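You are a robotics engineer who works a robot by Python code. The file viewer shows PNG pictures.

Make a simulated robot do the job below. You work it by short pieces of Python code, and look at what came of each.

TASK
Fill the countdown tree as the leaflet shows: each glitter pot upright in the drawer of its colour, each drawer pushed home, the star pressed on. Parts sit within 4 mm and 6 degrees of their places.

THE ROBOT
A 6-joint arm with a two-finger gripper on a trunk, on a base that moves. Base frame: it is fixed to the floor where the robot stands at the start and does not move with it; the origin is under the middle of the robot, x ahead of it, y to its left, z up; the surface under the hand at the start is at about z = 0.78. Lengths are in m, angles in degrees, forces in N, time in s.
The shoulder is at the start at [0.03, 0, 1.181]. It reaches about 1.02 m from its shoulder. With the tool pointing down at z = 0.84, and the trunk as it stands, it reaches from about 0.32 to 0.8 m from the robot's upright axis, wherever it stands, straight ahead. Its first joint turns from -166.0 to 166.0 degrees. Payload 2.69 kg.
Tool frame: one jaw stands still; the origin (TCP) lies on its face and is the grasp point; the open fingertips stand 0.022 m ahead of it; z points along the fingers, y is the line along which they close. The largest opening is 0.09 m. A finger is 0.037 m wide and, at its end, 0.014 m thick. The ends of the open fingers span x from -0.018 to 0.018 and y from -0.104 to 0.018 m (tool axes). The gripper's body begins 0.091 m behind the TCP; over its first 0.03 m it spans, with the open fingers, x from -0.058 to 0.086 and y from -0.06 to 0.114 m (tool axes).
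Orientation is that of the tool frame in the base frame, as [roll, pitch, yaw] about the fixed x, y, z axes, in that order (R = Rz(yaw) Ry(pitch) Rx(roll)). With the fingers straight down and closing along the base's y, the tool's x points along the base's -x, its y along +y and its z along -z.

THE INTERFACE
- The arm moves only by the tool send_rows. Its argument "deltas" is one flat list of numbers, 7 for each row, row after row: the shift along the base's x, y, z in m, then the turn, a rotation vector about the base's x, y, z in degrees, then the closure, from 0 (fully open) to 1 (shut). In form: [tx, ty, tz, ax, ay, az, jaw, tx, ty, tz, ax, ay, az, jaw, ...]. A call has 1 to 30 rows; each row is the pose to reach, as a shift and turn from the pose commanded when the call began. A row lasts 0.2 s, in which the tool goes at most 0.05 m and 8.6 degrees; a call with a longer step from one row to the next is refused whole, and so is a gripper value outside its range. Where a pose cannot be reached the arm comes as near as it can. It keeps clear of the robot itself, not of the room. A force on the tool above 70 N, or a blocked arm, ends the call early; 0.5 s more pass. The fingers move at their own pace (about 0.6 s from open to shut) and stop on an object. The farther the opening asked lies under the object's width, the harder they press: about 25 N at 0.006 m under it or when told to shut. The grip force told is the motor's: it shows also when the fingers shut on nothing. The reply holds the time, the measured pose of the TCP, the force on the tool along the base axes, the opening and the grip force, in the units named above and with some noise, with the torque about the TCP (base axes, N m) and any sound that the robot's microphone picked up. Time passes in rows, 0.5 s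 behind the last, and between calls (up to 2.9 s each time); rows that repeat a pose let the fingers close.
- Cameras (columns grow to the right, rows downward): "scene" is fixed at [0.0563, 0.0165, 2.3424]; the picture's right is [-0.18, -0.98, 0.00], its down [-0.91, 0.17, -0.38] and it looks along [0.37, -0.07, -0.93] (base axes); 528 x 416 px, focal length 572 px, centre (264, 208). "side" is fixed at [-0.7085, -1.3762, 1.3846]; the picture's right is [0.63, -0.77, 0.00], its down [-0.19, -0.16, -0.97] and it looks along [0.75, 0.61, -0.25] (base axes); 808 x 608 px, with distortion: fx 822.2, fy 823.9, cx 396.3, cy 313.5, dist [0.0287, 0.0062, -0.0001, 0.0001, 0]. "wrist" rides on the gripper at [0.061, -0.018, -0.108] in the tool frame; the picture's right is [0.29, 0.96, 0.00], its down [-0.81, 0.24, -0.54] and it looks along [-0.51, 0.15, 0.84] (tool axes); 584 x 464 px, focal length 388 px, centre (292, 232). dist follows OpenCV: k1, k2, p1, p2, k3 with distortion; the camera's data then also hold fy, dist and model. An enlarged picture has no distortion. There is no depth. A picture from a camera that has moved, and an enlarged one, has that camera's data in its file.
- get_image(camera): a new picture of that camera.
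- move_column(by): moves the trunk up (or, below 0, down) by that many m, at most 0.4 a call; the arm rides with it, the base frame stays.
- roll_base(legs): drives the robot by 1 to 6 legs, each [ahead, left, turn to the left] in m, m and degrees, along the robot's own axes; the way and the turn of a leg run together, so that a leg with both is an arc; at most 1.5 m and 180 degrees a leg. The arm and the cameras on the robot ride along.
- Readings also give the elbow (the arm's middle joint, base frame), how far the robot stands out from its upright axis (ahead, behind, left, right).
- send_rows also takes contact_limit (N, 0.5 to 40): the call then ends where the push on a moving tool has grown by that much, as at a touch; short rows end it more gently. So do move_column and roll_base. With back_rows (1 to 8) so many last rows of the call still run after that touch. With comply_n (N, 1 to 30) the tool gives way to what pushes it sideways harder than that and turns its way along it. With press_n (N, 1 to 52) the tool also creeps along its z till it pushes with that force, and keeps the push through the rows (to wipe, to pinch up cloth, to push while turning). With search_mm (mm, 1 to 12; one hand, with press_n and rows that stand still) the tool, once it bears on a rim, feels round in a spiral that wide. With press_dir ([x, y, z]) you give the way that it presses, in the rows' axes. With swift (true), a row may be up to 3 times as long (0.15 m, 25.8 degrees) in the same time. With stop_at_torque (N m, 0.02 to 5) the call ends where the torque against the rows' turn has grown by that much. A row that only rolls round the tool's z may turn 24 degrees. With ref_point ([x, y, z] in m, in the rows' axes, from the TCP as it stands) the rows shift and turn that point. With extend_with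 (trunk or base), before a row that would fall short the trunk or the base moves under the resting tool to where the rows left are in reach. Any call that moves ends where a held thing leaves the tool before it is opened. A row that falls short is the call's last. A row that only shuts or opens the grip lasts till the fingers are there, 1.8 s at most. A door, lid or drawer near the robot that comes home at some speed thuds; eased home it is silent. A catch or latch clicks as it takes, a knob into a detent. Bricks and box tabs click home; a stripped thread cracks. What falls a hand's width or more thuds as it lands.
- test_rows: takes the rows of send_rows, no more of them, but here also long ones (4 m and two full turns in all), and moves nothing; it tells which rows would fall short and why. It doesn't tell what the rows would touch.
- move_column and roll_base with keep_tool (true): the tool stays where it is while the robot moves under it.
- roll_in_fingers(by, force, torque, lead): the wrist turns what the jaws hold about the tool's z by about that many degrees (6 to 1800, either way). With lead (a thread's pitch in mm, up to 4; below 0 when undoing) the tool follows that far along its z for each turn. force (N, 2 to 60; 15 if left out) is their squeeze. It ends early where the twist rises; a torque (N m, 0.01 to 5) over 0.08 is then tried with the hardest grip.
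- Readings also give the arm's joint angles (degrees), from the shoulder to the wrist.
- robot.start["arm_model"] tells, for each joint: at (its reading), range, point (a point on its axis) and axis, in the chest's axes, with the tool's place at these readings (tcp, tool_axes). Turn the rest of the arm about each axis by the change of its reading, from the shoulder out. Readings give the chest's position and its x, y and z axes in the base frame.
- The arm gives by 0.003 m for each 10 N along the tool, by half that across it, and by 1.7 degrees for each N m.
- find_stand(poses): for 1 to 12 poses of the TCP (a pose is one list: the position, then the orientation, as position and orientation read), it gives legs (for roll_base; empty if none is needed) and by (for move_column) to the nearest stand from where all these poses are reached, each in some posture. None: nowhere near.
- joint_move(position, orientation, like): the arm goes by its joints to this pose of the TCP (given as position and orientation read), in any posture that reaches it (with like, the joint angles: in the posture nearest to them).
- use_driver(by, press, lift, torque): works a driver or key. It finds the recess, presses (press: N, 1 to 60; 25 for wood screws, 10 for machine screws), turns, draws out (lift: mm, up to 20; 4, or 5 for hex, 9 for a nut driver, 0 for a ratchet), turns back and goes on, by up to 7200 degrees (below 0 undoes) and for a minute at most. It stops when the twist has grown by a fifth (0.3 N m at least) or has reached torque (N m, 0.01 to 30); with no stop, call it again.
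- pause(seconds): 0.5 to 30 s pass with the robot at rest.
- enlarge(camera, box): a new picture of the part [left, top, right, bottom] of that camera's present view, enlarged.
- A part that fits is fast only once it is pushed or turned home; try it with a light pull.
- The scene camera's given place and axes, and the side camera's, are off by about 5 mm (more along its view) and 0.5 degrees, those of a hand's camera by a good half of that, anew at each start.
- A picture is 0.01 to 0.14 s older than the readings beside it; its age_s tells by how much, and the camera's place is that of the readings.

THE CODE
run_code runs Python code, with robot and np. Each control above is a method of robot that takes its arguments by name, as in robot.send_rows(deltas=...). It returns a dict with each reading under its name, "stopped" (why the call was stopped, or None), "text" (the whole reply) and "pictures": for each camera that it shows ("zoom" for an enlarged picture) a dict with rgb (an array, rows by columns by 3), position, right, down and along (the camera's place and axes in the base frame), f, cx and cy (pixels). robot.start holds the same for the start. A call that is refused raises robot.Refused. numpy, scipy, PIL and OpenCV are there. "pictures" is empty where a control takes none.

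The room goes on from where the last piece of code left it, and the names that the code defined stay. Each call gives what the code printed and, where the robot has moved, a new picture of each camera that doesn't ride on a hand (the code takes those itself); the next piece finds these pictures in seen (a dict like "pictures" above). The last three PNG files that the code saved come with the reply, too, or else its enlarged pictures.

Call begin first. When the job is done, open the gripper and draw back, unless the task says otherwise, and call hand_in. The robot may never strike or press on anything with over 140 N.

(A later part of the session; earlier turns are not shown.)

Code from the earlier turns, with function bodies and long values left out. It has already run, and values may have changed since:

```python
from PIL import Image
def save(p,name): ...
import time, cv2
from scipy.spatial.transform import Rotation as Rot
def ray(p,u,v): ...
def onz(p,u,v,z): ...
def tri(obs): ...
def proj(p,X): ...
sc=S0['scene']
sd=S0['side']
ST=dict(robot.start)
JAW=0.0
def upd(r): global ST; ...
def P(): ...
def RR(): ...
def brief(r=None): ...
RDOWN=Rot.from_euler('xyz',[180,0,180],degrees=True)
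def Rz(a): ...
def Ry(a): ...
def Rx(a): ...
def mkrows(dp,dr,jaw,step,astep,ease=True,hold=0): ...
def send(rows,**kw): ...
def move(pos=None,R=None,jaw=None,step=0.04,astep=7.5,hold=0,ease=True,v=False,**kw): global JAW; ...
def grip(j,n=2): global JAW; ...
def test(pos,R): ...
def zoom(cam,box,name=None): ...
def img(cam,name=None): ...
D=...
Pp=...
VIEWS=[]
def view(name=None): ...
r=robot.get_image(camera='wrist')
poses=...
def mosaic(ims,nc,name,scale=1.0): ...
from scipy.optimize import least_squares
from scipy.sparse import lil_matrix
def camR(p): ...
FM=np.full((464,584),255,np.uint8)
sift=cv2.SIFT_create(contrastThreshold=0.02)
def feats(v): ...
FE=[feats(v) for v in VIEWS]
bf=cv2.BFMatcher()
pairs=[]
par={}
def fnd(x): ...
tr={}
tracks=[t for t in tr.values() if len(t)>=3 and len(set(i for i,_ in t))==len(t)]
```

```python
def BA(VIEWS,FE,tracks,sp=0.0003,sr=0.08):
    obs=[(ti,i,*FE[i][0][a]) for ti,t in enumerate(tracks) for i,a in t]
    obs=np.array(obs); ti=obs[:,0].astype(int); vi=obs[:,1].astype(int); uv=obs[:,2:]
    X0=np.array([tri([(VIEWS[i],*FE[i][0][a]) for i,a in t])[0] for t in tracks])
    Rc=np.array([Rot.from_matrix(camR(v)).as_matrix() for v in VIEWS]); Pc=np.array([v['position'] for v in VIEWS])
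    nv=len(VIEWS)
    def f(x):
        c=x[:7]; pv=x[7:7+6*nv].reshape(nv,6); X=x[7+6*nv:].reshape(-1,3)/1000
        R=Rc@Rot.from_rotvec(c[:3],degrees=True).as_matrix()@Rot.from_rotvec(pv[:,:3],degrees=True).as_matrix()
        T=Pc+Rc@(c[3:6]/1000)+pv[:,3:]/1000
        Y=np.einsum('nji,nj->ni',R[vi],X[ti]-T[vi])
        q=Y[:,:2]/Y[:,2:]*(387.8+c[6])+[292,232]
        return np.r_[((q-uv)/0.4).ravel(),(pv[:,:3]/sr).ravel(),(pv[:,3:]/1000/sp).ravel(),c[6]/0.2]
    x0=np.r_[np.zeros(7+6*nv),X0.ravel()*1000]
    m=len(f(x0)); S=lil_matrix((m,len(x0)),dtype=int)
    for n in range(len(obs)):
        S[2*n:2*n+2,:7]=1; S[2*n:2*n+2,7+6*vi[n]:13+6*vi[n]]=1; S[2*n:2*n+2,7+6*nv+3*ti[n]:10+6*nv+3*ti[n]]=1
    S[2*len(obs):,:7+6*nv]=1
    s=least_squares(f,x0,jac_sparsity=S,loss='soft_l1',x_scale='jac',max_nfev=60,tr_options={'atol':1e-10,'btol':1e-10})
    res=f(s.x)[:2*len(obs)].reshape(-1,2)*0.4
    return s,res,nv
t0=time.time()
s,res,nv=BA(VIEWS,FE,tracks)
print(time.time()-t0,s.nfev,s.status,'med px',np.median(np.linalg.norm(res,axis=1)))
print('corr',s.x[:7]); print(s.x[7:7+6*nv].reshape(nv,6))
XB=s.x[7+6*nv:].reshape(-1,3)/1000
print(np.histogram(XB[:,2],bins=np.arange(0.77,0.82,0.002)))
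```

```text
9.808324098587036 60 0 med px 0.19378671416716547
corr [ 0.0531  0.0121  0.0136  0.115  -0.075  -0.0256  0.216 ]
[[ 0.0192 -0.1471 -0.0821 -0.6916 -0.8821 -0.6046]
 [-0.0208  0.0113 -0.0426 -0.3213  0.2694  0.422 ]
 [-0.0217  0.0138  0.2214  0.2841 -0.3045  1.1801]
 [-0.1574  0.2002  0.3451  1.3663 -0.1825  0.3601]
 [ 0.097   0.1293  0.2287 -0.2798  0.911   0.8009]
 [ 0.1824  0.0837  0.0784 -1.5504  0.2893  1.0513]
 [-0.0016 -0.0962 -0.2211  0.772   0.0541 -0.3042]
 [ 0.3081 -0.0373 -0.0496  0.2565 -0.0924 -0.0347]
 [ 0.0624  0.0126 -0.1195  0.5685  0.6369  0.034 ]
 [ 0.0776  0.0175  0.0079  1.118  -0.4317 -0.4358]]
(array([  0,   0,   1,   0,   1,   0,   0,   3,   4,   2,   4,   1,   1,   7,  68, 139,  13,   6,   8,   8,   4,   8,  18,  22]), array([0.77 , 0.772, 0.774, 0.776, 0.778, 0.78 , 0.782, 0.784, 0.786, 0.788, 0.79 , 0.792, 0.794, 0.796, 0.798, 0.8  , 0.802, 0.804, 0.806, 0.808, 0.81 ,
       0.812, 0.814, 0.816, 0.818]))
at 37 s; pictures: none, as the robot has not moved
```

```python
import scipy.sparse as sps, scipy.sparse.linalg as spl
def BA2(VIEWS,FE,tracks,sp=0.0003,sr=0.08,it=25):
    obs=np.array([(ti,i,*FE[i][0][a]) for ti,t in enumerate(tracks) for i,a in t]); ti=obs[:,0].astype(int); vi=obs[:,1].astype(int); uv=obs[:,2:]
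    X=np.array([tri([(VIEWS[i],*FE[i][0][a]) for i,a in t])[0] for t in tracks])*1000
    Rc=np.array([Rot.from_matrix(camR(v)).as_matrix() for v in VIEWS]); Pc=np.array([v['position'] for v in VIEWS])*1000
    nv=len(VIEWS); c=np.zeros(6); pv=np.zeros((nv,6)); N=len(obs)
    def f(c,pv,X):
        R=Rc@Rot.from_rotvec(c[:3],degrees=True).as_matrix()@Rot.from_rotvec(pv[:,:3],degrees=True).as_matrix()
        T=Pc+Rc@c[3:6]+pv[:,3:]
        Y=np.einsum('nji,nj->ni',R[vi],X[ti]-T[vi])
        return ((Y[:,:2]/Y[:,2:]*387.8+[292,232])-uv)
    for k in range(it):
        r=f(c,pv,X); w=1/np.sqrt(1+(np.linalg.norm(r,axis=1)/0.5)**2)/0.4
        rows=[];cols=[];vals=[];e=1e-4; ar=np.arange(2*N)
        def add(d,col):
            rows.append(ar);cols.append(np.repeat(col,2));vals.append(((d-r)/e*w[:,None]).ravel())
        for a in range(6):
            d=np.zeros(6);d[a]=e
            add(f(c+d,pv,X),np.full(N,a)); add(f(c,pv+d,X),6+6*vi+a)
        for a in range(3):
            d=np.zeros(3);d[a]=e; add(f(c,pv,X+d),6+6*nv+3*ti+a)
        n=6+6*nv+3*len(X)
        J=sps.csr_matrix((np.concatenate(vals),(np.concatenate(rows),np.concatenate(cols))),shape=(2*N,n))
        pw=np.r_[[1/0.4**2]*3,[1/4**2]*3,np.tile([1/sr**2]*3+[1/(sp*1000)**2]*3,nv),np.zeros(3*len(X))]
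        x=np.r_[c,pv.ravel(),X.ravel()]
        H=(J.T@J+sps.diags(pw+1e-6)).tocsc(); g=J.T@(r*w[:,None]).ravel()+pw*x
        lu=spl.splu(H); x=x-lu.solve(g)
        c=x[:6];pv=x[6:6+6*nv].reshape(nv,6);X=x[6+6*nv:].reshape(-1,3)
    sdv=np.sqrt(np.diag(lu.solve(np.eye(n)[:,:6])[:6]))
    return c,pv,X/1000,f(c,pv,X),sdv
c,pv,XB,res,sdv=BA2(VIEWS,FE,tracks)
print('corr',c,'sd',sdv,'med',np.median(np.linalg.norm(res,axis=1))); print(pv)
print(np.histogram(XB[:,2],bins=np.arange(0.77,0.82,0.002))[0])
```

```text
corr [ 0.4164  0.0335  0.277   1.1687 -1.7339  2.0221] sd [0.0438 0.0674 0.0956 0.3258 0.3562 0.9243] med 0.15614300486511618
[[ 0.0788 -0.1165 -0.0856 -0.2275 -0.741   0.2769]
 [-0.0223  0.0782 -0.0438 -0.2889  0.0737 -0.0191]
 [-0.0526 -0.0981  0.0556 -0.1829 -0.0052  0.6623]
 [-0.1007  0.0938  0.014   0.3847 -0.3246 -0.0252]
 [ 0.0035 -0.0451  0.0742 -0.1351  0.0876  0.3188]
 [ 0.0255  0.1134  0.0428 -0.0675  0.3069 -0.0277]
 [-0.0959 -0.0661 -0.081   0.7148  0.2428 -0.5828]
 [-0.0112 -0.0195  0.0574 -0.0064  0.0401 -0.0867]
 [ 0.1177  0.0403 -0.0006 -0.3579  0.2355  0.1505]
 [ 0.0739  0.0209 -0.022   0.1668  0.0842 -0.6668]]
[  0   1   0   1   3   4   3   2   1   2  26  41 151   9   7   9   5   6  15  19  24  17  19  21]
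at 37 s; pictures: none, as the robot has not moved
```

```python
CC=c.copy()
def fix(p):
    q=dict(p); R=Rot.from_matrix(camR(p)).as_matrix()
    q['position']=np.array(p['position'])+R@CC[3:6]/1000
    R2=R@Rot.from_rotvec(CC[:3],degrees=True).as_matrix()
    q['right'],q['down'],q['along']=R2[:,0],R2[:,1],R2[:,2]
    return q
def fixv(p,d):
    q=fix(p); R2=camR(q)@Rot.from_rotvec(d[:3],degrees=True).as_matrix()
    q['position']=q['position']+d[3:]/1000; q['right'],q['down'],q['along']=R2[:,0],R2[:,1],R2[:,2]
    return q
CV=[fixv(v,d) for v,d in zip(VIEWS,pv)]
z1=zoom('wrist',[160,10,330,145],'a.png'); z2=zoom('wrist',[95,130,205,217],'b.png'); z3=zoom('wrist',[150,205,280,308],'c.png')
print({k:v for k,v in z1.items() if k!='rgb'}); print({k:v for k,v in VIEWS[-1].items() if k!='rgb'})
```

```text
{'position': array([ 0.4406, -0.0556,  1.0272]), 'right': array([-0.115 ,  0.9922, -0.0491]), 'down': array([0.7343, 0.1181, 0.6685]), 'along': array([ 0.669 ,  0.0409, -0.7421]), 'f': 1332.2, 'cx': 453.5, 'cy': 762.8, 'age_s': 0.051}
{'position': array([ 0.4406, -0.0556,  1.0272]), 'right': array([-0.115 ,  0.9922, -0.0491]), 'down': array([0.7343, 0.1181, 0.6685]), 'along': array([ 0.669 ,  0.0409, -0.7421]), 'f': 387.8, 'cx': 292.0, 'cy': 232.0, 'age_s': 0.051, 'tp': array([ 0.521 , -0.0518,  0.9307]), 'tR': Rotation.from_matrix(array([[-0.9698,  0.1719,  0.1728],
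                            [ 0.1693,  0.9851, -0.0302],
                            [-0.1754,  0.    , -0.9845]]))}
at 37 s; pictures: a.png, b.png, c.png
```

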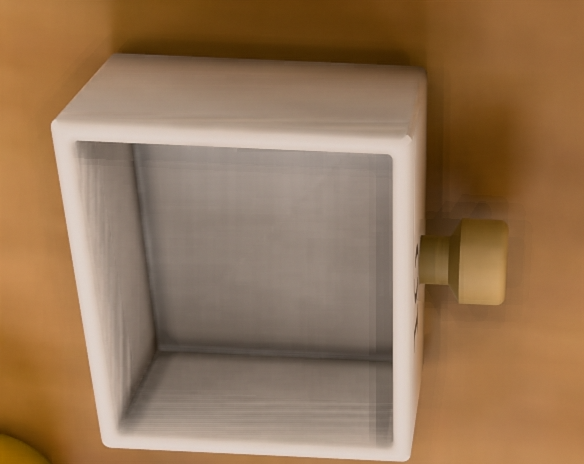

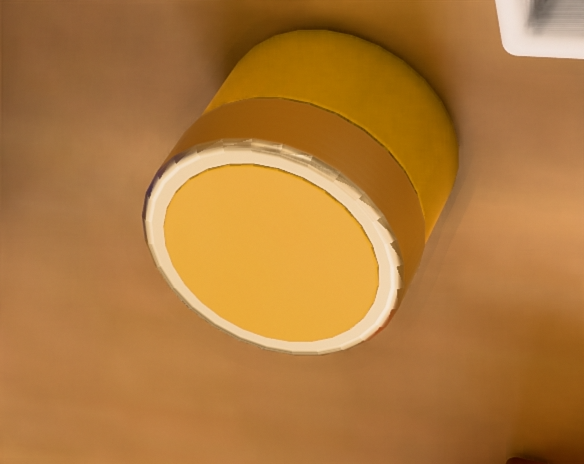

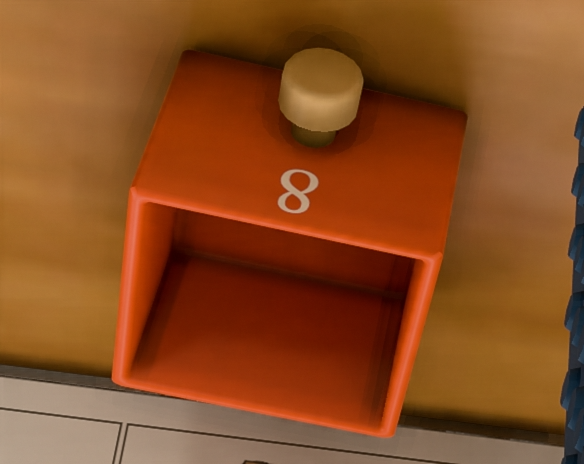

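```python
from scipy.ndimage import map_coordinates
FM2=np.full((464,584),255,np.uint8)
cv2.fillPoly(FM2,[np.array([[302,154],[322,157],[346,178],[368,250],[394,254],[408,272],[411,318],[472,464],[270,464],[270,250],[283,205]])],0)
def prep(p):
    if 'lab' not in p:
        a=cv2.cvtColor(np.asarray(p['rgb']).astype(np.float32)/255,cv2.COLOR_RGB2Lab)
        p['lab']=cv2.GaussianBlur(a,(0,0),0.8)
    return p['lab']
def free(p,uv):
    h,w=p['rgb'].shape[:2]
    ok=(uv[:,0]>3)&(uv[:,0]<w-3)&(uv[:,1]>3)&(uv[:,1]<h-3)
    if p.get('nomask'): return ok
    q=(uv-[p['cx'],p['cy']])/p['f']*387.8+[292,232]
    qi=np.clip(q.astype(int),0,[583,463])
    return ok&(p.get('mask',FM2)[qi[:,1],qi[:,0]]>0)
def seg(a,b,n=12,m=0.1):
    a=np.array(a,float);b=np.array(b,float);t=np.linspace(m,1-m,n)[:,None]
    return a+(b-a)*t, np.tile((b-a)/np.linalg.norm(b-a),(n,1))
def box_sil(lo,hi,eye,n=12):
    # silhouette edges of an axis-aligned box as seen from eye (local frame); returns list of corner index pairs
    out=[]
    for ax in range(3):
        o=[i for i in range(3) if i!=ax]
        for s0 in (0,1):
            for s1 in (0,1):
                v0=(eye[o[0]]>hi[o[0]]) if s0 else (eye[o[0]]<lo[o[0]])
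                v1=(eye[o[1]]>hi[o[1]]) if s1 else (eye[o[1]]<lo[o[1]])
                if v0!=v1: out.append((ax,o,s0,s1))
    return out
def box_edge(lo,hi,e,n=12):
    ax,o,s0,s1=e; a=np.zeros(3);b=np.zeros(3); a[ax]=lo[ax];b[ax]=hi[ax]
    a[o[0]]=b[o[0]]=hi[o[0]] if s0 else lo[o[0]]; a[o[1]]=b[o[1]]=hi[o[1]] if s1 else lo[o[1]]
    return seg(a,b,n)
def cat(L): return np.vstack([a for a,b in L]),np.vstack([b for a,b in L])
def edgefit(model,x0,views,freeidx=None,ks=(0.004,0.0025,0.0015,0.001),prior=None,ming=1.0):
    # model(x,view,xref)->(points,tangents); visibility is decided with xref
    x=np.array(x0,float); fi=np.arange(len(x)) if freeidx is None else np.array(freeidx)
    for k in ks:
        M=[]; xr=x.copy()
        for p in views:
            X,T=model(x,p,xr); dep=(X-p['position'])@p['along']
            uv=proj(p,X); t=proj(p,X+T*1e-4)-uv; t/=np.linalg.norm(t,axis=1)[:,None]+1e-12; n=np.stack([-t[:,1],t[:,0]],1)
            ppm=p['f']/np.median(dep); K=max(2.0,k*ppm); ok=free(p,uv)&(dep>0.02)&free(p,uv+n*K)&free(p,uv-n*K)
            if ok.sum()==0: M.append(None); continue
            s=np.arange(-K-1,K+1.01,0.25); lab=prep(p)
            prof=0
            for dt in (-1,0,1):
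                q=uv[ok][:,None,:]+n[ok][:,None,:]*s[None,:,None]+t[ok][:,None,:]*dt-0.5
                prof=prof+np.stack([map_coordinates(lab[...,ch],[q[...,1],q[...,0]],order=1,mode='nearest') for ch in range(3)],-1)/3
            g=np.linalg.norm(prof[:,4:]-prof[:,:-4],axis=-1); ss=s[2:-2]
            j=np.argmax(g*np.exp(-0.5*(ss/K)**2*0.8),1); gm=g[np.arange(len(j)),j]
            good=(gm>ming)&(j>0)&(j<len(ss)-1)
            idx=np.where(ok)[0][good]
            M.append((idx,uv[idx]+n[idx]*ss[j[good]][:,None],n[idx],ppm))
        def f(y):
            z=x.copy(); z[fi]=y; out=[]
            for p,m in zip(views,M):
                if m is None: continue
                X,_=model(z,p,xr); out.append(((proj(p,X[m[0]])-m[1])*m[2]).sum(1)/m[3]*1000 if len(m[0]) else np.zeros(0))
            if prior is not None: out.append(prior(z))
            return np.concatenate(out)
        s=least_squares(f,x[fi],loss='cauchy',f_scale=max(0.3,k*250),x_scale='jac'); x[fi]=s.x
    r=f(x[fi])
    return x,dict(n=len(r),med=round(float(np.median(abs(r))),3),inl=round(float((abs(r)<0.6).mean()),2))
def overlay(p,X,name=None,col=(0,255,0),sc=1):
    a=np.ascontiguousarray(np.asarray(p['rgb']).astype(np.uint8)).copy()
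    if sc!=1: a=cv2.resize(a,None,fx=sc,fy=sc,interpolation=cv2.INTER_CUBIC)
    for u,v in proj(p,X)*sc-0.5:
        if abs(u)<5000 and abs(v)<5000: cv2.circle(a,(int(round(u*16)),int(round(v*16))),16,col,-1,cv2.LINE_AA,4)
    if name: Image.fromarray(a).save(name)
    return a
# drawer: x,y,yaw(direction knob->back, deg), ztop, L, W, H, wall
def drawer_model(x,p,xr):
    R=Rz(x[2]); c=np.array([x[0],x[1],x[3]])
    lo=np.array([-x[4]/2,-x[5]/2,-x[6]]);hi=np.array([x[4]/2,x[5]/2,0])
    eye=Rz(xr[2]).inv().apply(p['position']-[xr[0],xr[1],xr[3]])
    E=box_sil(np.array([-xr[4]/2,-xr[5]/2,-xr[6]]),np.array([xr[4]/2,xr[5]/2,0]),eye)
    L=[box_edge(lo,hi,e) for e in E]
    a=x[4]/2-x[7];b=x[5]/2-x[7]
    L+=[seg([-a,-b,0],[a,-b,0],8),seg([-a,b,0],[a,b,0],8),seg([-a,-b,0],[-a,b,0],8),seg([a,-b,0],[a,b,0],8)]
    X,T=cat(L); return R.apply(X)+c,R.apply(T)
ZV=[fixv(z,pv[-1]) for z in (z1,z2,z3)]
print(onz(ZV[0],51,121,0.815),onz(ZV[0],413,134,0.815),onz(ZV[0],411,462,0.815),onz(ZV[0],102,447,0.815))
print(onz(ZV[0],113,53,0.78),onz(ZV[0],427,68,0.78))
print(onz(ZV[2],130,187,0.815),onz(ZV[2],443,254,0.815),onz(ZV[2],394,438,0.815),onz(ZV[2],111,382,0.815))
print(onz(ZV[2],183,49,0.78),onz(ZV[2],467,114,0.78))
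print('pot',tri([(CV[1],198,157),(CV[3],239,260),(CV[5],199,178),(CV[7],255,163)]))
```

```text
[ 0.5081 -0.1167  0.815 ] [ 0.5031 -0.063   0.815 ] [ 0.557  -0.0583  0.815 ] [ 0.5616 -0.1125  0.815 ]
[ 0.5072 -0.1157  0.78  ] [ 0.5029 -0.0631  0.78  ]
[ 0.6534 -0.1264  0.815 ] [ 0.6612 -0.0731  0.815 ] [ 0.7139 -0.0805  0.815 ] [ 0.706  -0.1342  0.815 ]
[ 0.6517 -0.1257  0.78  ] [ 0.6597 -0.0731  0.78  ]
pot (array([ 0.5967, -0.1456,  0.8056]), [0.0008, 0.0005, 0.0002, 0.0004])
at 37 s; pictures: none, as the robot has not moved
```

```python
xw,i=edgefit(drawer_model,[0.5325,-0.0876,-85,0.815,0.054,0.054,0.035,0.003],CV+[ZV[0]]); print(xw,i)
xo,i=edgefit(drawer_model,[0.6836,-0.1035,-8,0.815,0.054,0.054,0.035,0.003],CV+[ZV[2]]); print(xo,i)
# pot: x,y,ztop,Rlid,Rdisc,H,Rbody,Hlid
def circ(c,r,a0=0,a1=360,n=36):
    a=np.radians(np.linspace(a0,a1,n,endpoint=(a1-a0<360)))
    return np.array(c)+r*np.stack([np.cos(a),np.sin(a),0*a],1),np.stack([-np.sin(a),np.cos(a),0*a],1)
def pot_model(x,p,xr):
    e=p['position']-[xr[0],xr[1],xr[2]]; az=np.degrees(np.arctan2(e[1],e[0])); d=np.hypot(e[0],e[1])
    L=[circ([x[0],x[1],x[2]],x[4]),circ([x[0],x[1],x[2]-0.0005],x[3],az+100,az+260,18)]
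    if d>0.05:
        L+=[circ([x[0],x[1],x[2]-x[5]],x[6],az-65,az+65,14),circ([x[0],x[1],x[2]-x[7]],x[3],az-65,az+65,14)]
    return cat(L)
xp,i=edgefit(pot_model,[0.5967,-0.1456,0.8056,0.0145,0.012,0.027,0.014,0.009],CV+[ZV[1]],ks=(0.0015,0.001,0.0008)); print(xp,i)
mosaic([overlay(ZV[0],drawer_model(xw,ZV[0],xw)[0]),overlay(ZV[2],drawer_model(xo,ZV[2],xo)[0]),overlay(ZV[1],pot_model(xp,ZV[1],xp)[0])],3,'a.png')
```

```text
[  0.5313  -0.0873 -85.2194   0.8178   0.0532   0.0532   0.0373  -0.0002] {'n': 976, 'med': 0.145, 'inl': 0.97}
[ 0.681  -0.1029 -8.3514  0.8179  0.0529  0.053   0.0374  0.0024] {'n': 780, 'med': 0.109, 'inl': 0.88}
[ 0.5967 -0.1448  0.8101  0.0135  0.0132  0.0291  0.0157  0.0154] {'n': 827, 'med': 0.135, 'inl': 0.89}
at 37 s; pictures: a.png
```

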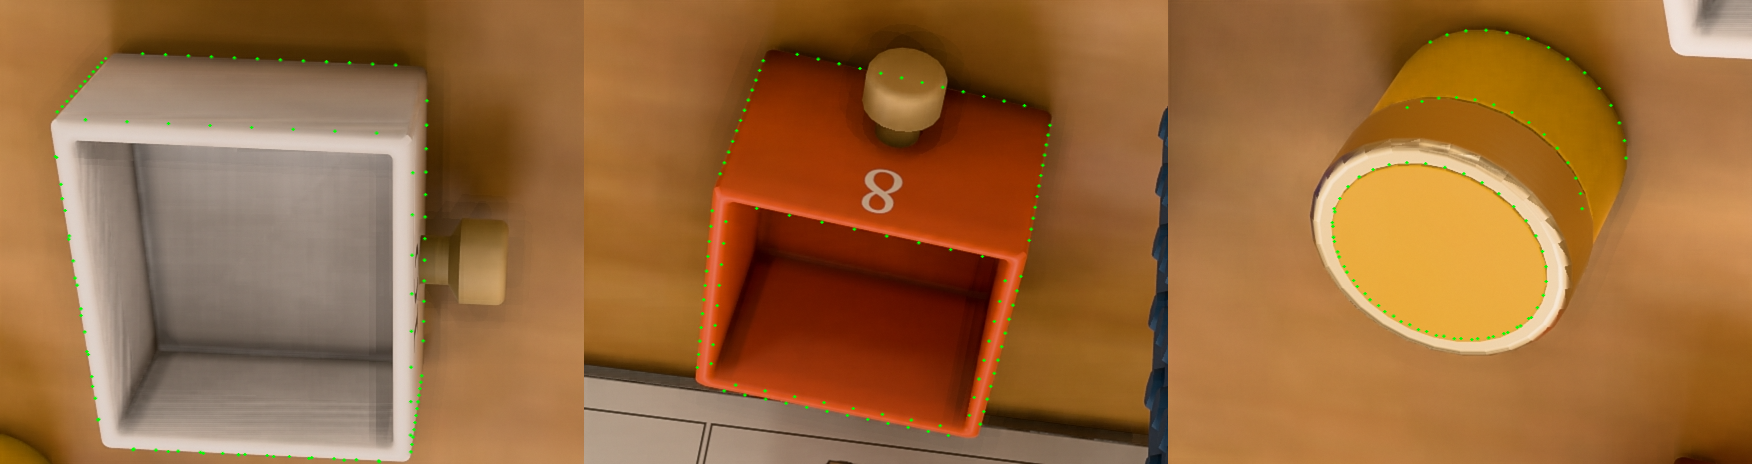

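```python
xp,i=edgefit(pot_model,[0.5967,-0.1448,0.8101,0.016,0.0132,0.0291,0.0157,0.010],CV+[ZV[1]],ks=(0.0012,0.001,0.0008)); print(xp,i)
# track the commanded pose
CP=P().copy(); CR=RR()
def send(rows,**kw):
    global CP,CR
    r=robot.send_rows(deltas=[float(x) for row in rows for x in row],**kw); upd(r)
    CP=CP+rows[-1][:3]; CR=Rot.from_rotvec(rows[-1][3:6],degrees=True)*CR
    if r['stopped'] or np.linalg.norm(CP-P())>0.004 or (CR*RR().inv()).magnitude()>0.03: resync()
    return r
def resync():
    global CP,CR
    CP=P().copy(); CR=RR()
def move(pos=None,R=None,jaw=None,step=0.04,astep=7.5,hold=0,ease=True,v=False,**kw):
    global JAW
    if jaw is not None: JAW=jaw
    pos=CP.copy() if pos is None else np.array(pos,float)
    R=CR if R is None else R
    dp=pos-CP; dr=(R*CR.inv()).as_rotvec(degrees=True)
    rows=mkrows(dp,dr,JAW,step,astep,ease,hold)
    base_p=np.zeros(3);base_r=Rot.identity()
    while rows:
        ch=rows[:30];rows=rows[30:]
        out=[np.r_[q[:3]-base_p,(Rot.from_rotvec(q[3:6],degrees=True)*base_r.inv()).as_rotvec(degrees=True),q[6]] for q in ch]
        r=send(out,**kw)
        if r['stopped']: print('STOP:',r['stopped']); break
        base_p=ch[-1][:3];base_r=Rot.from_rotvec(ch[-1][3:6],degrees=True)
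    if np.linalg.norm(P()-pos)>0.004 and not r['stopped']: print('SHORT by',P()-pos, r['text'])
    if v: print(brief())
    return r
def pause(s=0.5): return upd(robot.pause(seconds=s))
def roll(legs,**kw):
    r=upd(robot.roll_base(legs=legs,**kw)); resync(); print(r['robot x, y, heading'],brief()); return r
# nominal camera mount -> tool pose from a picture
RCT=Rot.from_matrix(np.array([[0.2868,-0.8096,-0.5123],[0.958,0.2423,0.1531],[0.0002,-0.5346,0.845]])); PCT=np.array([0.061,-0.018,-0.108])
def toolpose(praw):
    R=Rot.from_matrix(camR(praw))*RCT.inv(); return np.array(praw['position'])-R.apply(PCT),R
def view(name=None,box=None):
    p=robot.get_image(camera='wrist')['pictures']['wrist'] if box is None else robot.enlarge(camera='wrist',box=[int(round(b)) for b in box])['pictures']['zoom']
    tp,tR=toolpose(p); q=fix(p); q['tp']=tp; q['tR']=tR
    if name: save(q,name)
    return q
move([0.45,-0.05,1.08],RDOWN,v=True)
roll([[0.09,-0.30,0]])
TV=[]
for pos,R in [([0.66,-0.50,0.98],Ry(-35)*RDOWN),([0.68,-0.53,0.92],Ry(-40)*RDOWN)]:
    move(pos,R,hold=2); pause(); TV.append(view()); print(brief(),TV[-1]['tp'])
mosaic([v['rgb'][::-1,::-1] for v in TV],2,'a.png')
```

```text
[ 0.5968 -0.1448  0.81    0.0157  0.0133  0.029   0.0158  0.0118] {'n': 836, 'med': 0.161, 'inl': 0.94}
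t=38.9 p=[0.4508, -0.0496, 1.0798] o=[179.9, -0.2, -179.9] F=[-0.1, -0.4, -0.9] M=[0.0, -0.03, -0.01] gap=0.0895 gf=0.0 stop=None
[0.0887, -0.3061, 0.2] t=41.3 p=[0.5403, -0.3526, 1.0794] o=[179.9, -0.2, -179.9] F=[-0.4, 0.0, -0.1] M=[0.01, -0.01, -0.01] gap=0.0895 gf=0.0 stop=None
t=44.1 p=[0.6609, -0.5001, 0.9803] o=[-179.9, 34.9, -179.7] F=[-0.2, 0.4, 0.0] M=[-0.03, -0.03, 0.02] gap=0.0895 gf=0.0 stop=None [ 0.6618 -0.5001  0.979 ]
t=45.7 p=[0.6814, -0.5295, 0.9206] o=[179.9, 39.9, 179.8] F=[0.4, 0.7, 0.4] M=[-0.01, -0.01, 0.01] gap=0.0895 gf=0.1 stop=None [ 0.6802 -0.5289  0.9201]
at 46 s; pictures: scene, side, a.png
```

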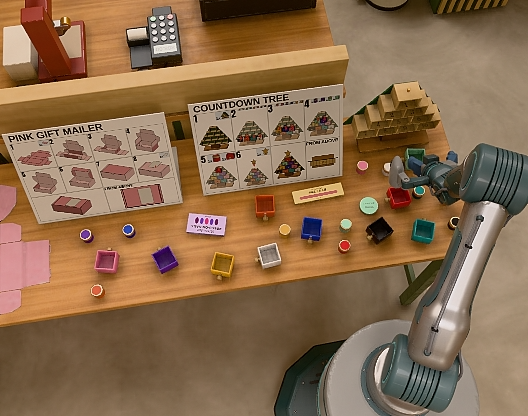

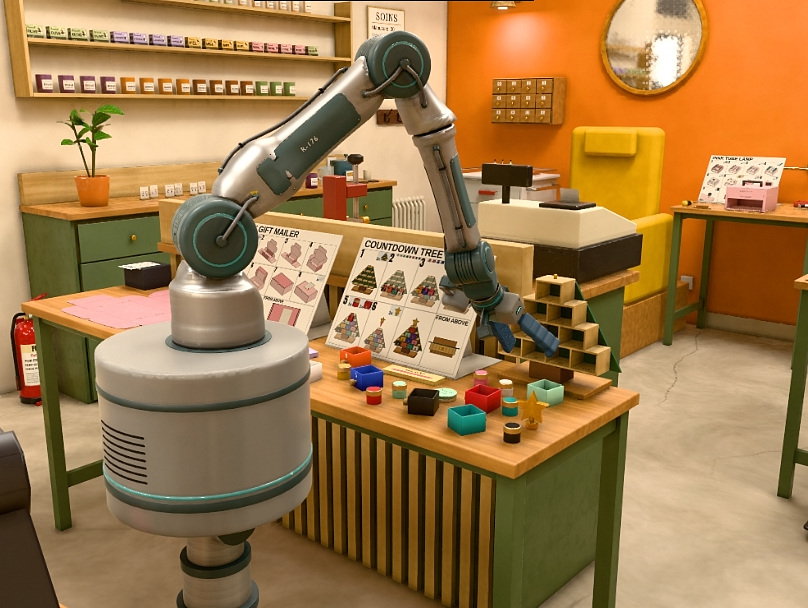

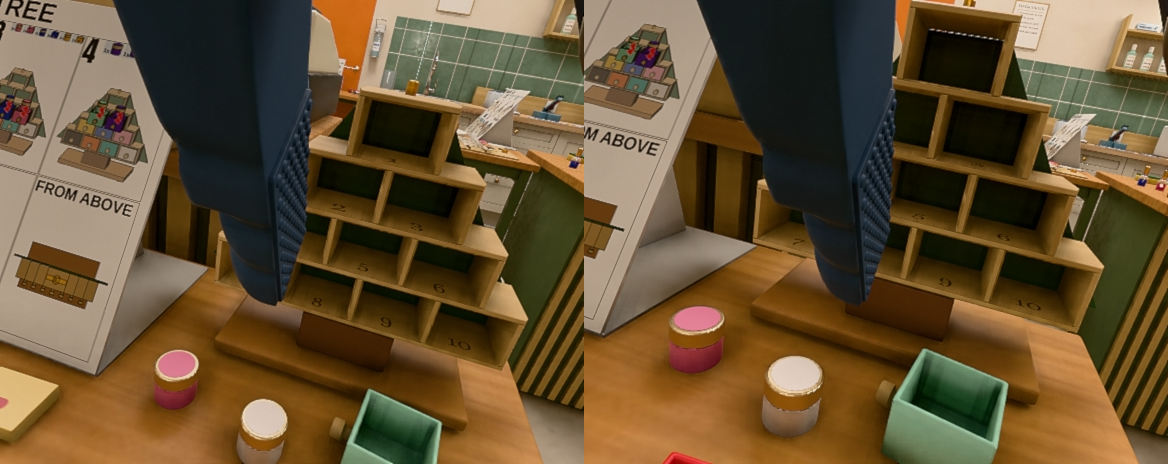

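```python
vs=[]
for k in range(6):
    pause(); v=view(); vs.append(v)
    g0=cv2.cvtColor(np.asarray(vs[0]['rgb']),cv2.COLOR_RGB2GRAY)[150:450,0:260].astype(np.float32); g=cv2.cvtColor(np.asarray(v['rgb']),cv2.COLOR_RGB2GRAY)[150:450,0:260].astype(np.float32)
    print(ST['position'],ST['orientation'],ST['force'],'|',v['tp'],v['tR'].as_euler('xyz',degrees=True).round(2),np.round(cv2.phaseCorrelate(g0,g)[0],2),proj(v,[0.83,-0.58,0.88])[0].round(2))
print(CP,CR.as_euler('xyz',degrees=True))
for pos,R in [([0.70,-0.46,0.94],Ry(-35)*RDOWN),([0.68,-0.44,1.0],Rz(-15)*Ry(-30)*RDOWN),([0.70,-0.54,1.0],Rz(25)*Ry(-30)*RDOWN),([0.72,-0.47,1.08],Ry(-15)*RDOWN)]:
    move(pos,R,hold=2); pause(); TV.append(view()); print(brief(),TV[-1]['tp'])
mosaic([v['rgb'][::-1,::-1] for v in TV[2:]],2,'a.png')
```

```text
[0.6814, -0.5296, 0.9206] [179.9, 39.9, 179.8] [0.8, 0.0, 0.7] | [ 0.6803 -0.529   0.9201] [ 179.83   39.88 -179.99] [0. 0.] [181.41 220.55]
[0.6814, -0.5295, 0.9206] [179.9, 39.9, 179.8] [-0.5, -0.2, -0.3] | [ 0.6803 -0.5289  0.9201] [ 179.83   39.88 -179.98] [-0.02 -0.01] [181.39 220.55]
[0.6814, -0.5295, 0.9206] [179.9, 39.9, 179.8] [-0.3, 0.9, -0.1] | [ 0.6803 -0.5289  0.9201] [ 179.83   39.88 -179.98] [-0.05 -0.01] [181.39 220.55]
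[0.6814, -0.5295, 0.9206] [179.9, 39.9, 179.8] [0.2, 0.0, -0.2] | [ 0.6803 -0.5289  0.9201] [ 179.83   39.88 -179.98] [-0.04 -0.  ] [181.39 220.55]
[0.6814, -0.5295, 0.9206] [179.9, 39.9, 179.8] [1.2, 0.0, -0.4] | [ 0.6803 -0.5289  0.9201] [ 179.83   39.88 -179.98] [-0.05 -0.02] [181.39 220.55]
[0.6814, -0.5295, 0.9206] [179.9, 39.9, 179.8] [-0.6, 0.3, -0.2] | [ 0.6803 -0.5289  0.9201] [ 179.83   39.88 -179.98] [-0.05 -0.01] [181.39 220.55]
[ 0.68 -0.53  0.92] [ 180.   40. -180.]
t=50.2 p=[0.699, -0.4583, 0.9406] o=[179.8, 35.2, 179.8] F=[0.1, 0.4, -0.3] M=[0.01, 0.01, -0.03] gap=0.0895 gf=0.0 stop=None [ 0.7001 -0.4594  0.9402]
SHORT by [ 0.0032 -0.0045 -0.0045] clock: 51.6
position: [0.6832, -0.4445, 0.9955]
orientation: [179.6, 30.1, 166.4]
force: [-0.9, -0.6, 0.1]
moment: [-0.04, -0.04, -0.04]
finger_gap: 0.0895
grasp_force: 0.0
joint angles: [14.5, 30.4, 0.0, 120.6, 149.7, 1.6, -150.3]
elbow: [0.3527, -0.3615, 1.509]
out of reach, approached as far as the arm can: row 4 (row 4: joint 4 at its end (1 is at the shoulder); short by 0.006 m and 1.0 degrees)
joints allow a turn about the tool's z of: [330.0, -50.0]
trunk travel left (down, up): [-0.25, 0.29]
robot x, y, heading: [0.0886, -0.3059, 0.2]
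stands out: [0.628, 0.27, 0.27, 0.27]
chest position: [0.0949, -0.3052, 1.1803]
chest axes: [[1.0, 0.0019, -0.0031], [-0.0019, 1.0, 0.0007], [0.0031, -0.0007, 1.0]]
t=52.1 p=[0.6834, -0.4441, 0.9955] o=[179.5, 30.1, 166.4] F=[0.1, 0.0, -0.2] M=[0.0, 0.03, 0.01] gap=0.0895 gf=0.1 stop=None [ 0.6827 -0.4432  0.9943]
t=54.8 p=[0.699, -0.5402, 0.9985] o=[179.8, 30.5, -155.1] F=[0.4, -0.5, 0.0] M=[0.0, -0.03, 0.02] gap=0.0895 gf=0.1 stop=None [ 0.7004 -0.5409  0.9989]
t=57.0 p=[0.7192, -0.4704, 1.0808] o=[-179.9, 15.4, 180.0] F=[-0.5, 0.3, 0.3] M=[-0.02, 0.02, 0.0] gap=0.0895 gf=0.0 stop=None [ 0.7194 -0.4699  1.0793]
at 57 s; pictures: scene, side, a.png
```

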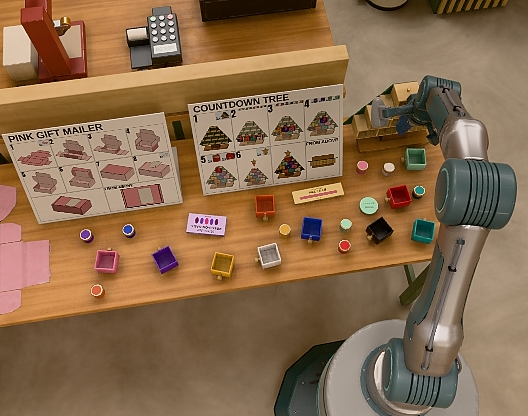

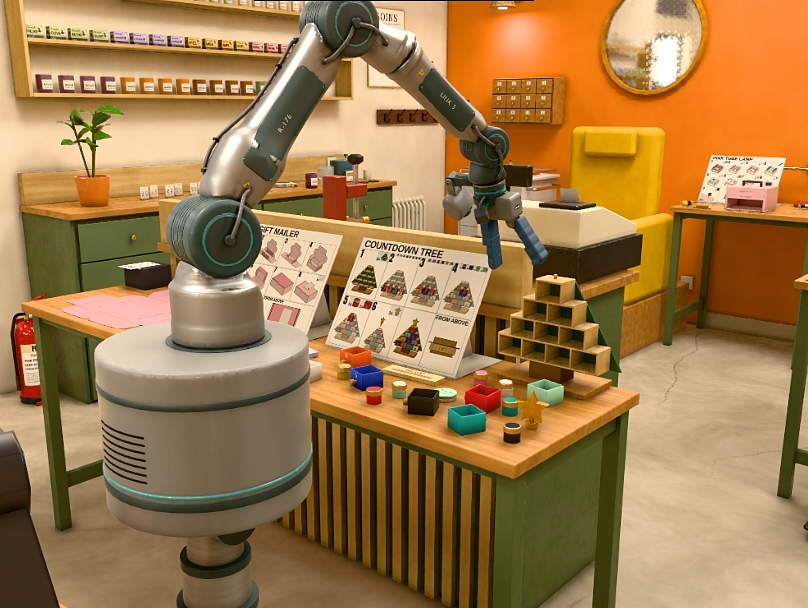

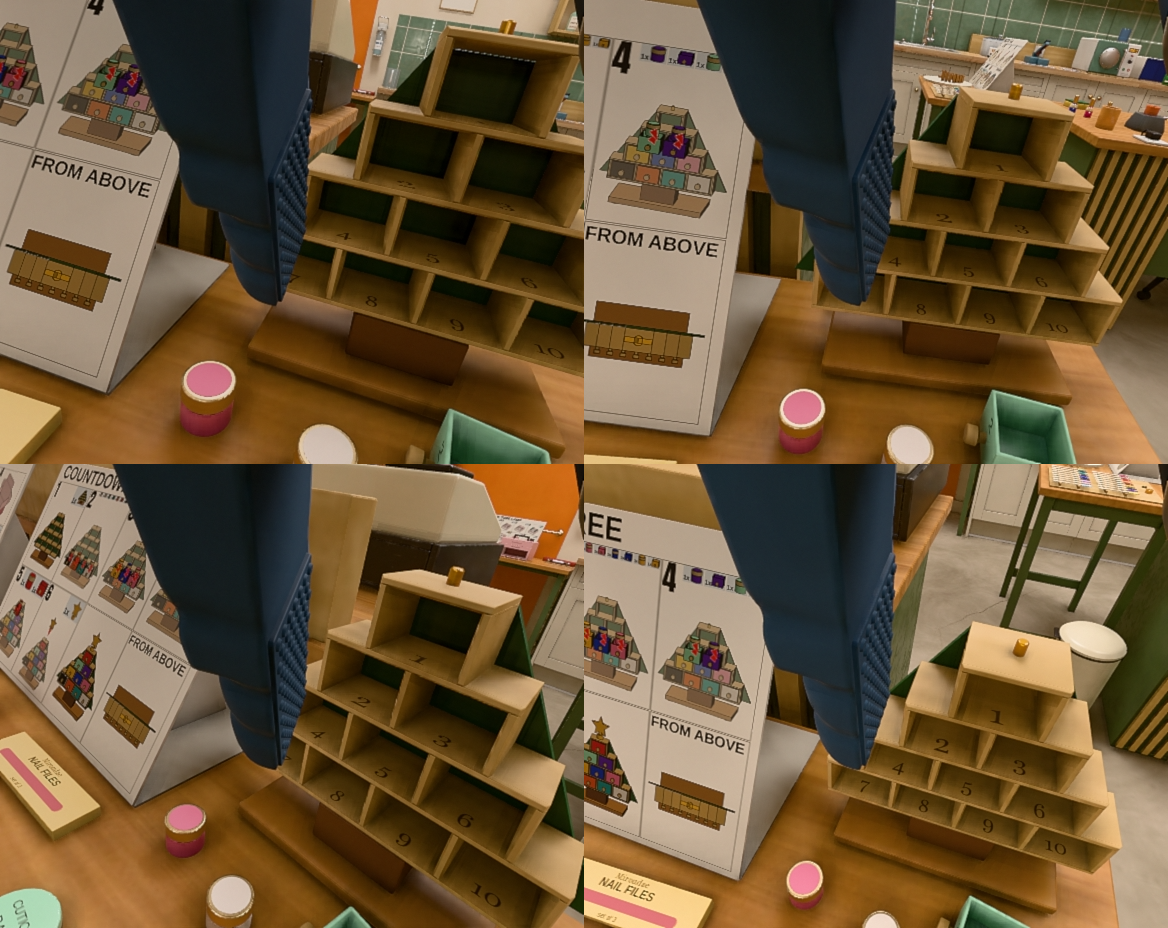

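```python
AM=robot.start['arm_model']
JI=[0,1,3,4,5,6]
A_pt=np.array(AM['point']);A_ax=np.array(AM['axis']);A_at=np.array(AM['at']);A_rng=np.array(AM['range'])
def fk(q,chest=None,pts=False):
    R=np.eye(3);t=np.zeros(3);O=[];Z=[]
    for i in JI:
        ax=A_ax[i]/np.linalg.norm(A_ax[i]); O.append(R@A_pt[i]+t); Z.append(R@ax)
        Ri=Rot.from_rotvec(ax*np.radians(q[i]-A_at[i])).as_matrix()
        t=R@(A_pt[i]-Ri@A_pt[i])+t; R=R@Ri
    cp,cR=chest if chest is not None else chest_now()
    p=cp+cR@(R@np.array(AM['tcp'])+t); Rt=cR@R@np.array(AM['tool_axes']).T
    if pts: return p,Rt,cp+np.array(O)@cR.T,np.array(Z)@cR.T
    return p,Rt
def chest_now(): return np.array(ST['chest position']),np.array(ST['chest axes']).T
def ik(pos,R,q0,chest=None,it=40):
    q=np.array(q0,float)
    for _ in range(it):
        p,Rt,O,Z=fk(q,chest,True)
        e=np.r_[pos-p,(R*Rot.from_matrix(Rt).inv()).as_rotvec()*0.3]
        if np.linalg.norm(e)<1e-5: break
        J=np.vstack([np.cross(Z,p-O).T,Z.T*0.3])
        d=np.degrees(J.T@np.linalg.solve(J@J.T+1e-6*np.eye(6),e)); d*=min(1,15/np.abs(d).max())
        q[JI]+=d
    return q,float(np.linalg.norm(e))
def interp(a,b,n=None):
    (p0,R0),(p1,R1)=a,b; p0=np.array(p0,float);p1=np.array(p1,float); dr=(R1*R0.inv()).as_rotvec()
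    n=n or max(2,int(np.ceil(max(np.linalg.norm(p1-p0)/0.015,np.degrees(np.linalg.norm(dr))/5))))
    return [(p0+(p1-p0)*k/n,Rot.from_rotvec(dr*k/n)*R0) for k in range(1,n+1)]
def kincheck(ways,q0=None,start=None,chest=None,pr=True):
    q=np.array(ST['joint angles'] if q0 is None else q0,float); cur=start or (CP,CR); ok=True; out=[]
    for w in ways:
        m6=999;marg=999;emax=0
        for p,R in interp(cur,w[:2]):
            q,e=ik(p,R,q,chest); emax=max(emax,e); m6=min(m6,q[5])
            marg=min(marg,np.min(np.minimum(q-A_rng[:,0],A_rng[:,1]-q)[JI]))
        good=emax<1e-3 and m6>9 and marg>3 and q[3]>15; ok&=good
        if pr: print('   kin',np.round(w[0],3),q.round(0),'min j6 %.0f margin %.0f err %.4f'%(m6,marg,emax),'' if good else 'BAD')
        cur=w[:2]; out.append(q.copy())
    return ok,out
print(fk(ST['joint angles'])[0],ST['position'],ST['joint angles'])
def U(v,u,vv): return (v,584-u,464-vv)   # from the 180-degree turned display
print('top front L',tri([U(TV[2],444,24),U(TV[3],963-584,99),U(TV[4],382,576-464),U(TV[5],960-584,667-464)]))
print('top front R',tri([U(TV[0],459,107),U(TV[3],1071-584,114),U(TV[4],493,609-464),U(TV[5],1073-584,692-464)]))
print('bottom R',tri([U(TV[0],504,368),U(TV[1],1076-584,332),U(TV[3],1095-584,344),U(TV[5],1099-584,881-464)]))
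print('bottom L',tri([U(TV[0],215,279),U(TV[1],753-584,243),U(TV[5],831-584,791-464)]))
print('peg top',tri([U(TV[0],413,81),U(TV[3],1018-584,85),U(TV[4],456,569-464),U(TV[5],1022-584,643-464)]))
za=view(box=[30,40,200,175]); zb=view(box=[70,170,240,305])
mosaic([za['rgb'][::-1,::-1],zb['rgb'][::-1,::-1]],2,'a.png')
```

```text
[ 0.7169 -0.4701  1.0837] [0.7192, -0.4704, 1.0808] [17.3, 30.1, 0.0, 98.1, 7.4, 37.1, -22.5]
top front L (array([ 0.8311, -0.4951,  1.0184]), [0.0023, 0.0038, 0.0022, 0.0023])
top front R (array([ 0.8297, -0.5622,  1.018 ]), [0.0002, 0.001, 0.0002, 0.001])
bottom R (array([ 0.8217, -0.6529,  0.8378]), [0.0019, 0.0017, 0.0041, 0.0047])
bottom L (array([ 0.8286, -0.4086,  0.8384]), [0.0032, 0.003, 0.0014])
peg top (array([ 0.8539, -0.5307,  1.0285]), [0.0002, 0.0002, 0.001, 0.0009])
at 57 s; pictures: a.png
```

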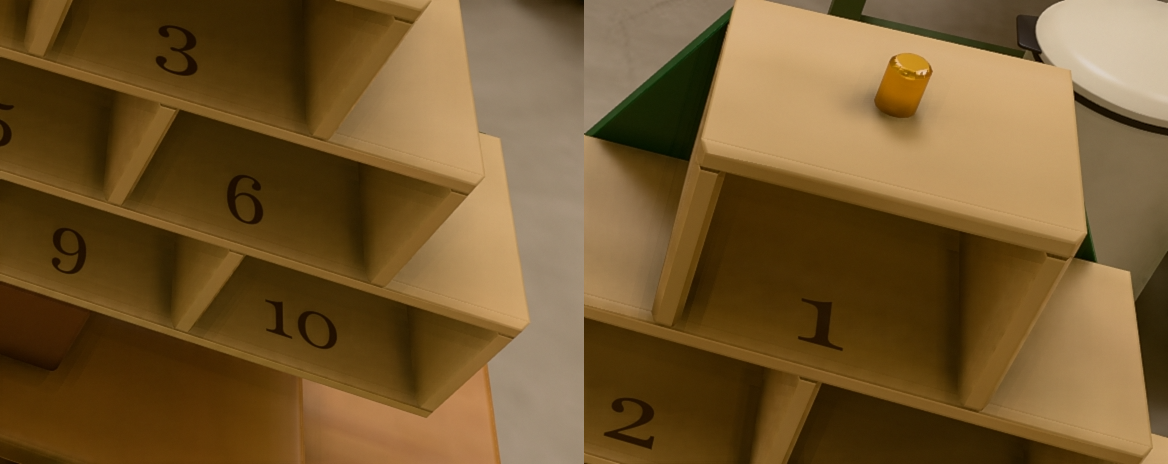

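```python
def cellc(x,row,i): return ((3-row)/2-i)*x[4]   # local y of the cell centre, i from the left as seen by the robot
def tree_model(x,p,xr,rows=(0,1,2,3)):
    x0,y0,yaw,z0,pw,ph,tw,tb=x[:8]; L=[]
    for r in rows:
        n=4-r; zf=z0+r*ph; zc=zf+ph-tb
        for i in range(n):
            c=cellc(x,r,i); a=c-(pw-tw)/2; b=c+(pw-tw)/2
            L+=[seg([0,a,zf],[0,b,zf],6),seg([0,a,zc],[0,b,zc],6),seg([0,a,zf],[0,a,zc],6),seg([0,b,zf],[0,b,zc],6)]
        h=n*pw/2+tw/2
        L+=[seg([0,h,zf],[0,h,zc+tb],6),seg([0,-h,zf],[0,-h,zc+tb],6)]
        if r==0: L+=[seg([0,-h,zf-tb],[0,h,zf-tb],24)]
        if r==3: L+=[seg([0,-h,zc+tb],[0,h,zc+tb],6)]
    X,T=cat(L); R=Rz(yaw); return R.apply(X)+[x0,y0,0],R.apply(T)
xt0=np.array([0.827,-0.5297,-1.6,0.842,0.060,0.044,0.004,0.004])
xt,i=edgefit(tree_model,xt0,TV+[za,zb],freeidx=[0,1,2,3,4,5],ks=(0.003,0.002,0.0015)); print(xt,i)
xt,i=edgefit(tree_model,xt,TV+[za,zb],ks=(0.0015,0.001,0.001)); print(xt,i)
mosaic([overlay(v,tree_model(xt,v,xt)[0])[::-1,::-1] for v in [TV[1],TV[2],TV[4],TV[5],za,zb]],3,'a.png')
```

```text
[ 0.8283 -0.5304 -1.5788  0.8379  0.0609  0.045   0.004   0.004 ] {'n': 1668, 'med': 0.391, 'inl': 0.67}
[ 0.8281 -0.5304 -1.6227  0.8378  0.0608  0.045   0.0043  0.0035] {'n': 1671, 'med': 0.34, 'inl': 0.63}
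at 57 s; pictures: a.png
```

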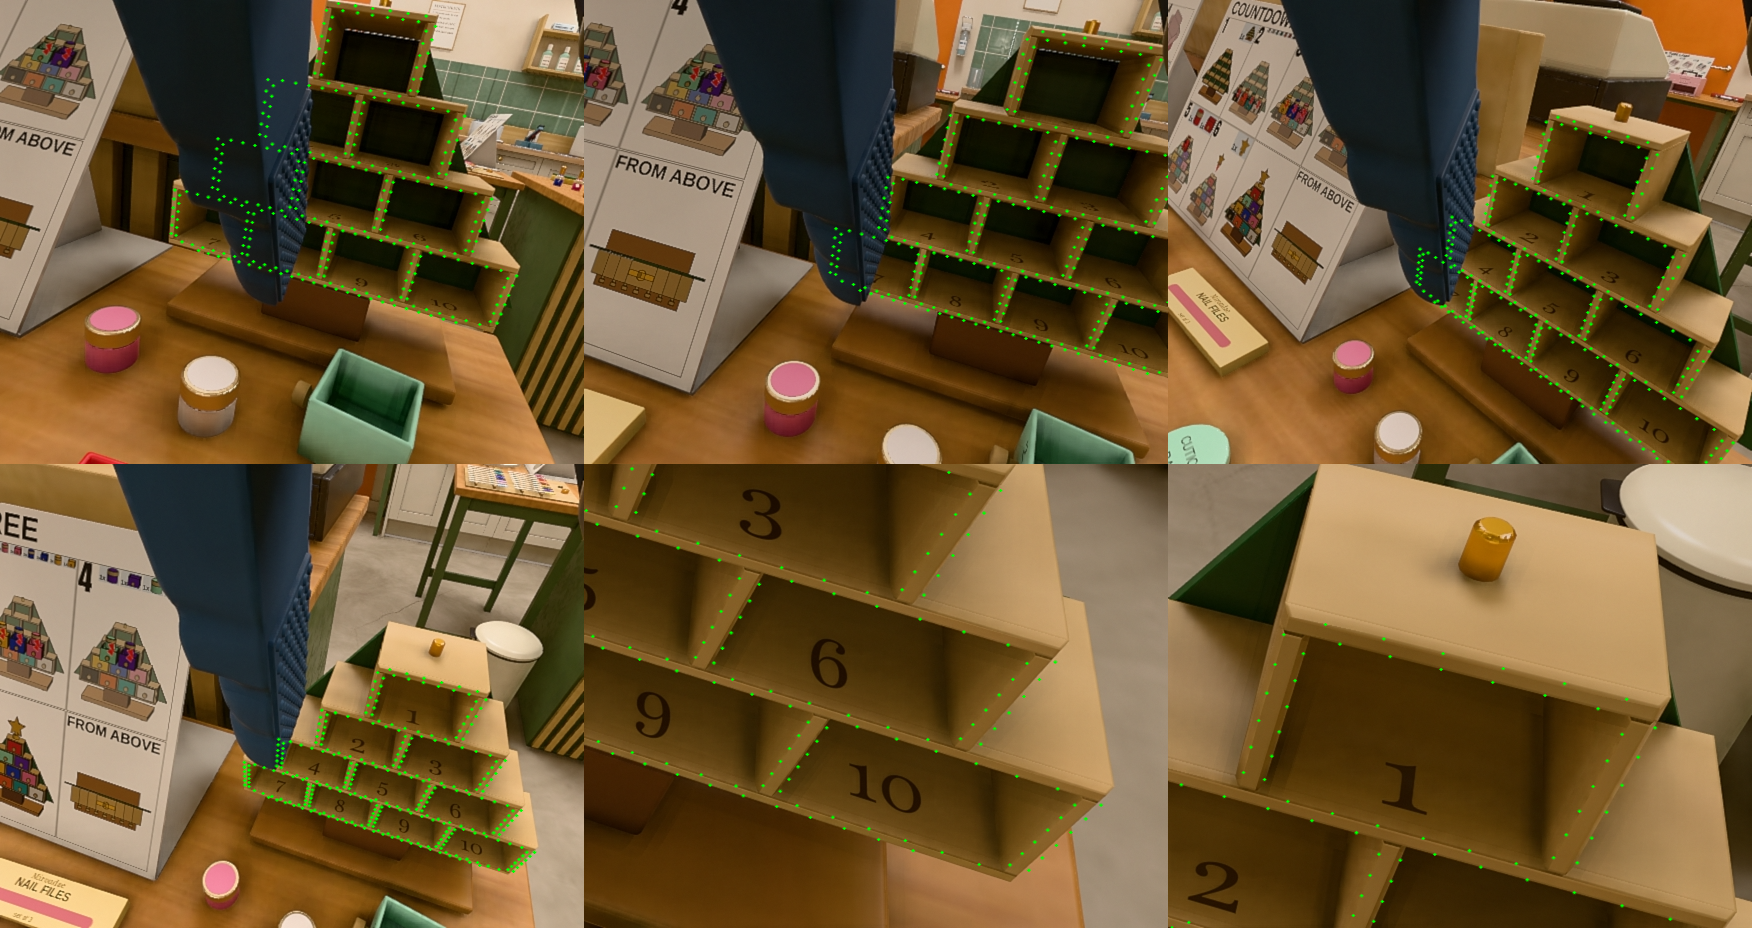

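```python
xt0=np.array([0.8275,-0.5304,-1.6,0.8415,0.061,0.045,0.004,0.004])
xt,i=edgefit(tree_model,xt0,TV+[za,zb],freeidx=[0,1,2,3,4,5],ks=(0.0015,0.0015,0.001)); print(xt,i)
def resync():
    global CP,CR
    tp,tR=toolpose(robot.get_image(camera='wrist')['pictures']['wrist']); CP=tp; CR=tR
def column(by,**kw):
    r=upd(robot.move_column(by=by,**kw)); resync(); print(r['trunk travel left (down, up)'],brief(),r['joint angles']); return r
move([0.66,-0.47,1.08],Ry(-15)*RDOWN)
column(-0.2,keep_tool=True)
print(CP)
W=[([0.73,-0.50,0.92],Ry(-35)*RDOWN),([0.74,-0.57,0.90],Ry(-35)*RDOWN),([0.74,-0.42,0.92],Rz(-10)*Ry(-35)*RDOWN),([0.75,-0.49,0.98],Ry(-35)*RDOWN)]
ok,_=kincheck(W)
```

```text
[ 0.8285 -0.5304 -1.4995  0.8377  0.0609  0.0462  0.004   0.004 ] {'n': 1611, 'med': 0.467, 'inl': 0.6}
[-0.05, 0.49] t=61.4 p=[0.6593, -0.4699, 1.0822] o=[179.9, 15.2, -180.0] F=[0.7, 0.4, 0.0] M=[0.03, -0.01, -0.01] gap=0.0895 gf=0.0 stop=None [19.3, 12.8, 0.0, 91.6, 5.6, 61.2, -21.3]
[ 0.6597 -0.4694  1.0817]
   kin [ 0.73 -0.5   0.92] [ 22.  25.   0. 107.  40.  20. -57.] min j6 20 margin 40 err 0.0000 
   kin [ 0.74 -0.57  0.9 ] [ 29.  31.   0. 100.  43.  24. -65.] min j6 21 margin 41 err 0.0000 
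   kin [ 0.74 -0.42  0.92] [ 11.  23.   0. 110.   2.  12.  -2.] min j6 12 margin 37 err 0.0000 
   kin [ 0.75 -0.49  0.98] [ 21.  22.   0. 100.  26.  27. -41.] min j6 14 margin 38 err 0.0000
at 61 s; pictures: scene, side
```

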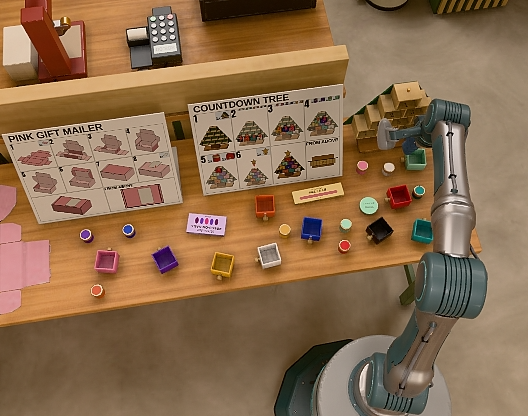

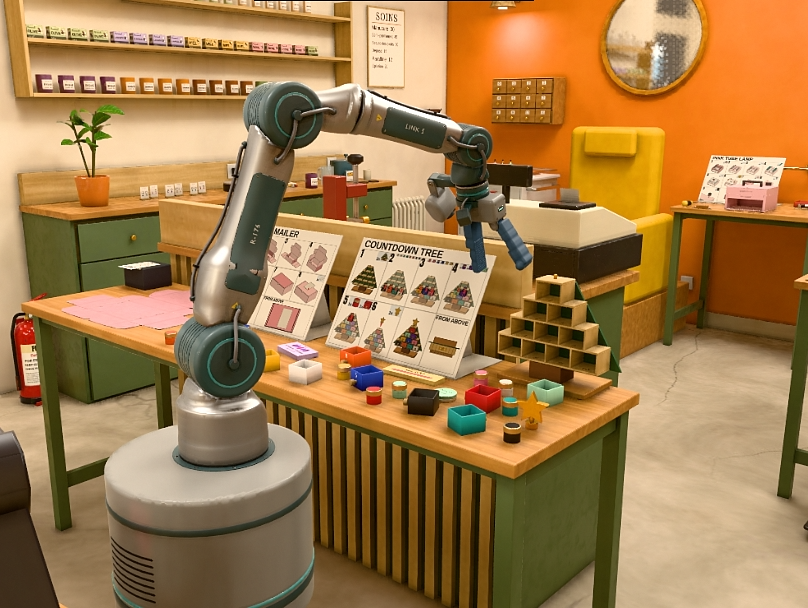

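```python
def viewat(X,half=0.045,v0=None,name=None):
    v0=v0 or view(); c=proj(v0,X)[0]; d=(np.array(X)-v0['position'])@v0['along']; h=max(40,half*387.8/d); w=h*584/464
    w=min(w,291);h=min(h,231)
    cx=np.clip(c[0],w,584-w);cy=np.clip(c[1],h,464-h)
    return view(name,[cx-w,cy-h,cx+w,cy+h])
TV2=[];TZ=[]
for (pos,R),X in zip(W,[[0.828,-0.56,0.89],[0.828,-0.62,0.862],[0.828,-0.47,0.87],[0.828,-0.53,0.98]]):
    move(pos,R,hold=2); pause(); v=view(); TV2.append(v); TZ.append(viewat(X,0.04,v)); print(brief(),v['tp']-CP)
mosaic([v['rgb'][::-1,::-1] for v in TZ],2,'a.png',1.4)
mosaic([v['rgb'][::-1,::-1] for v in TV2],2,'b.png')
```

```text
t=63.9 p=[0.73, -0.5009, 0.9204] o=[179.9, 34.9, 180.0] F=[-0.6, 0.3, 0.9] M=[0.0, 0.0, -0.01] gap=0.0895 gf=0.0 stop=None [-0.0004 -0.0023 -0.0004]
t=65.4 p=[0.7398, -0.5722, 0.8997] o=[179.9, 34.9, 180.0] F=[0.4, -0.2, -0.3] M=[-0.04, -0.01, 0.01] gap=0.0895 gf=0.1 stop=None [-0.0004 -0.0031 -0.0008]
t=68.2 p=[0.7384, -0.4227, 0.9204] o=[-179.9, 35.2, 169.9] F=[0.7, 0.6, -0.6] M=[0.01, -0.01, 0.05] gap=0.0895 gf=0.0 stop=None [-0.0005 -0.0017 -0.0005]
t=70.3 p=[0.7477, -0.4922, 0.9791] o=[179.8, 34.8, 179.7] F=[0.1, -0.3, 0.3] M=[0.0, 0.02, 0.05] gap=0.0895 gf=0.0 stop=None [-0.0009 -0.0013 -0.0011]
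at 70 s; pictures: scene, side, a.png, b.png
```

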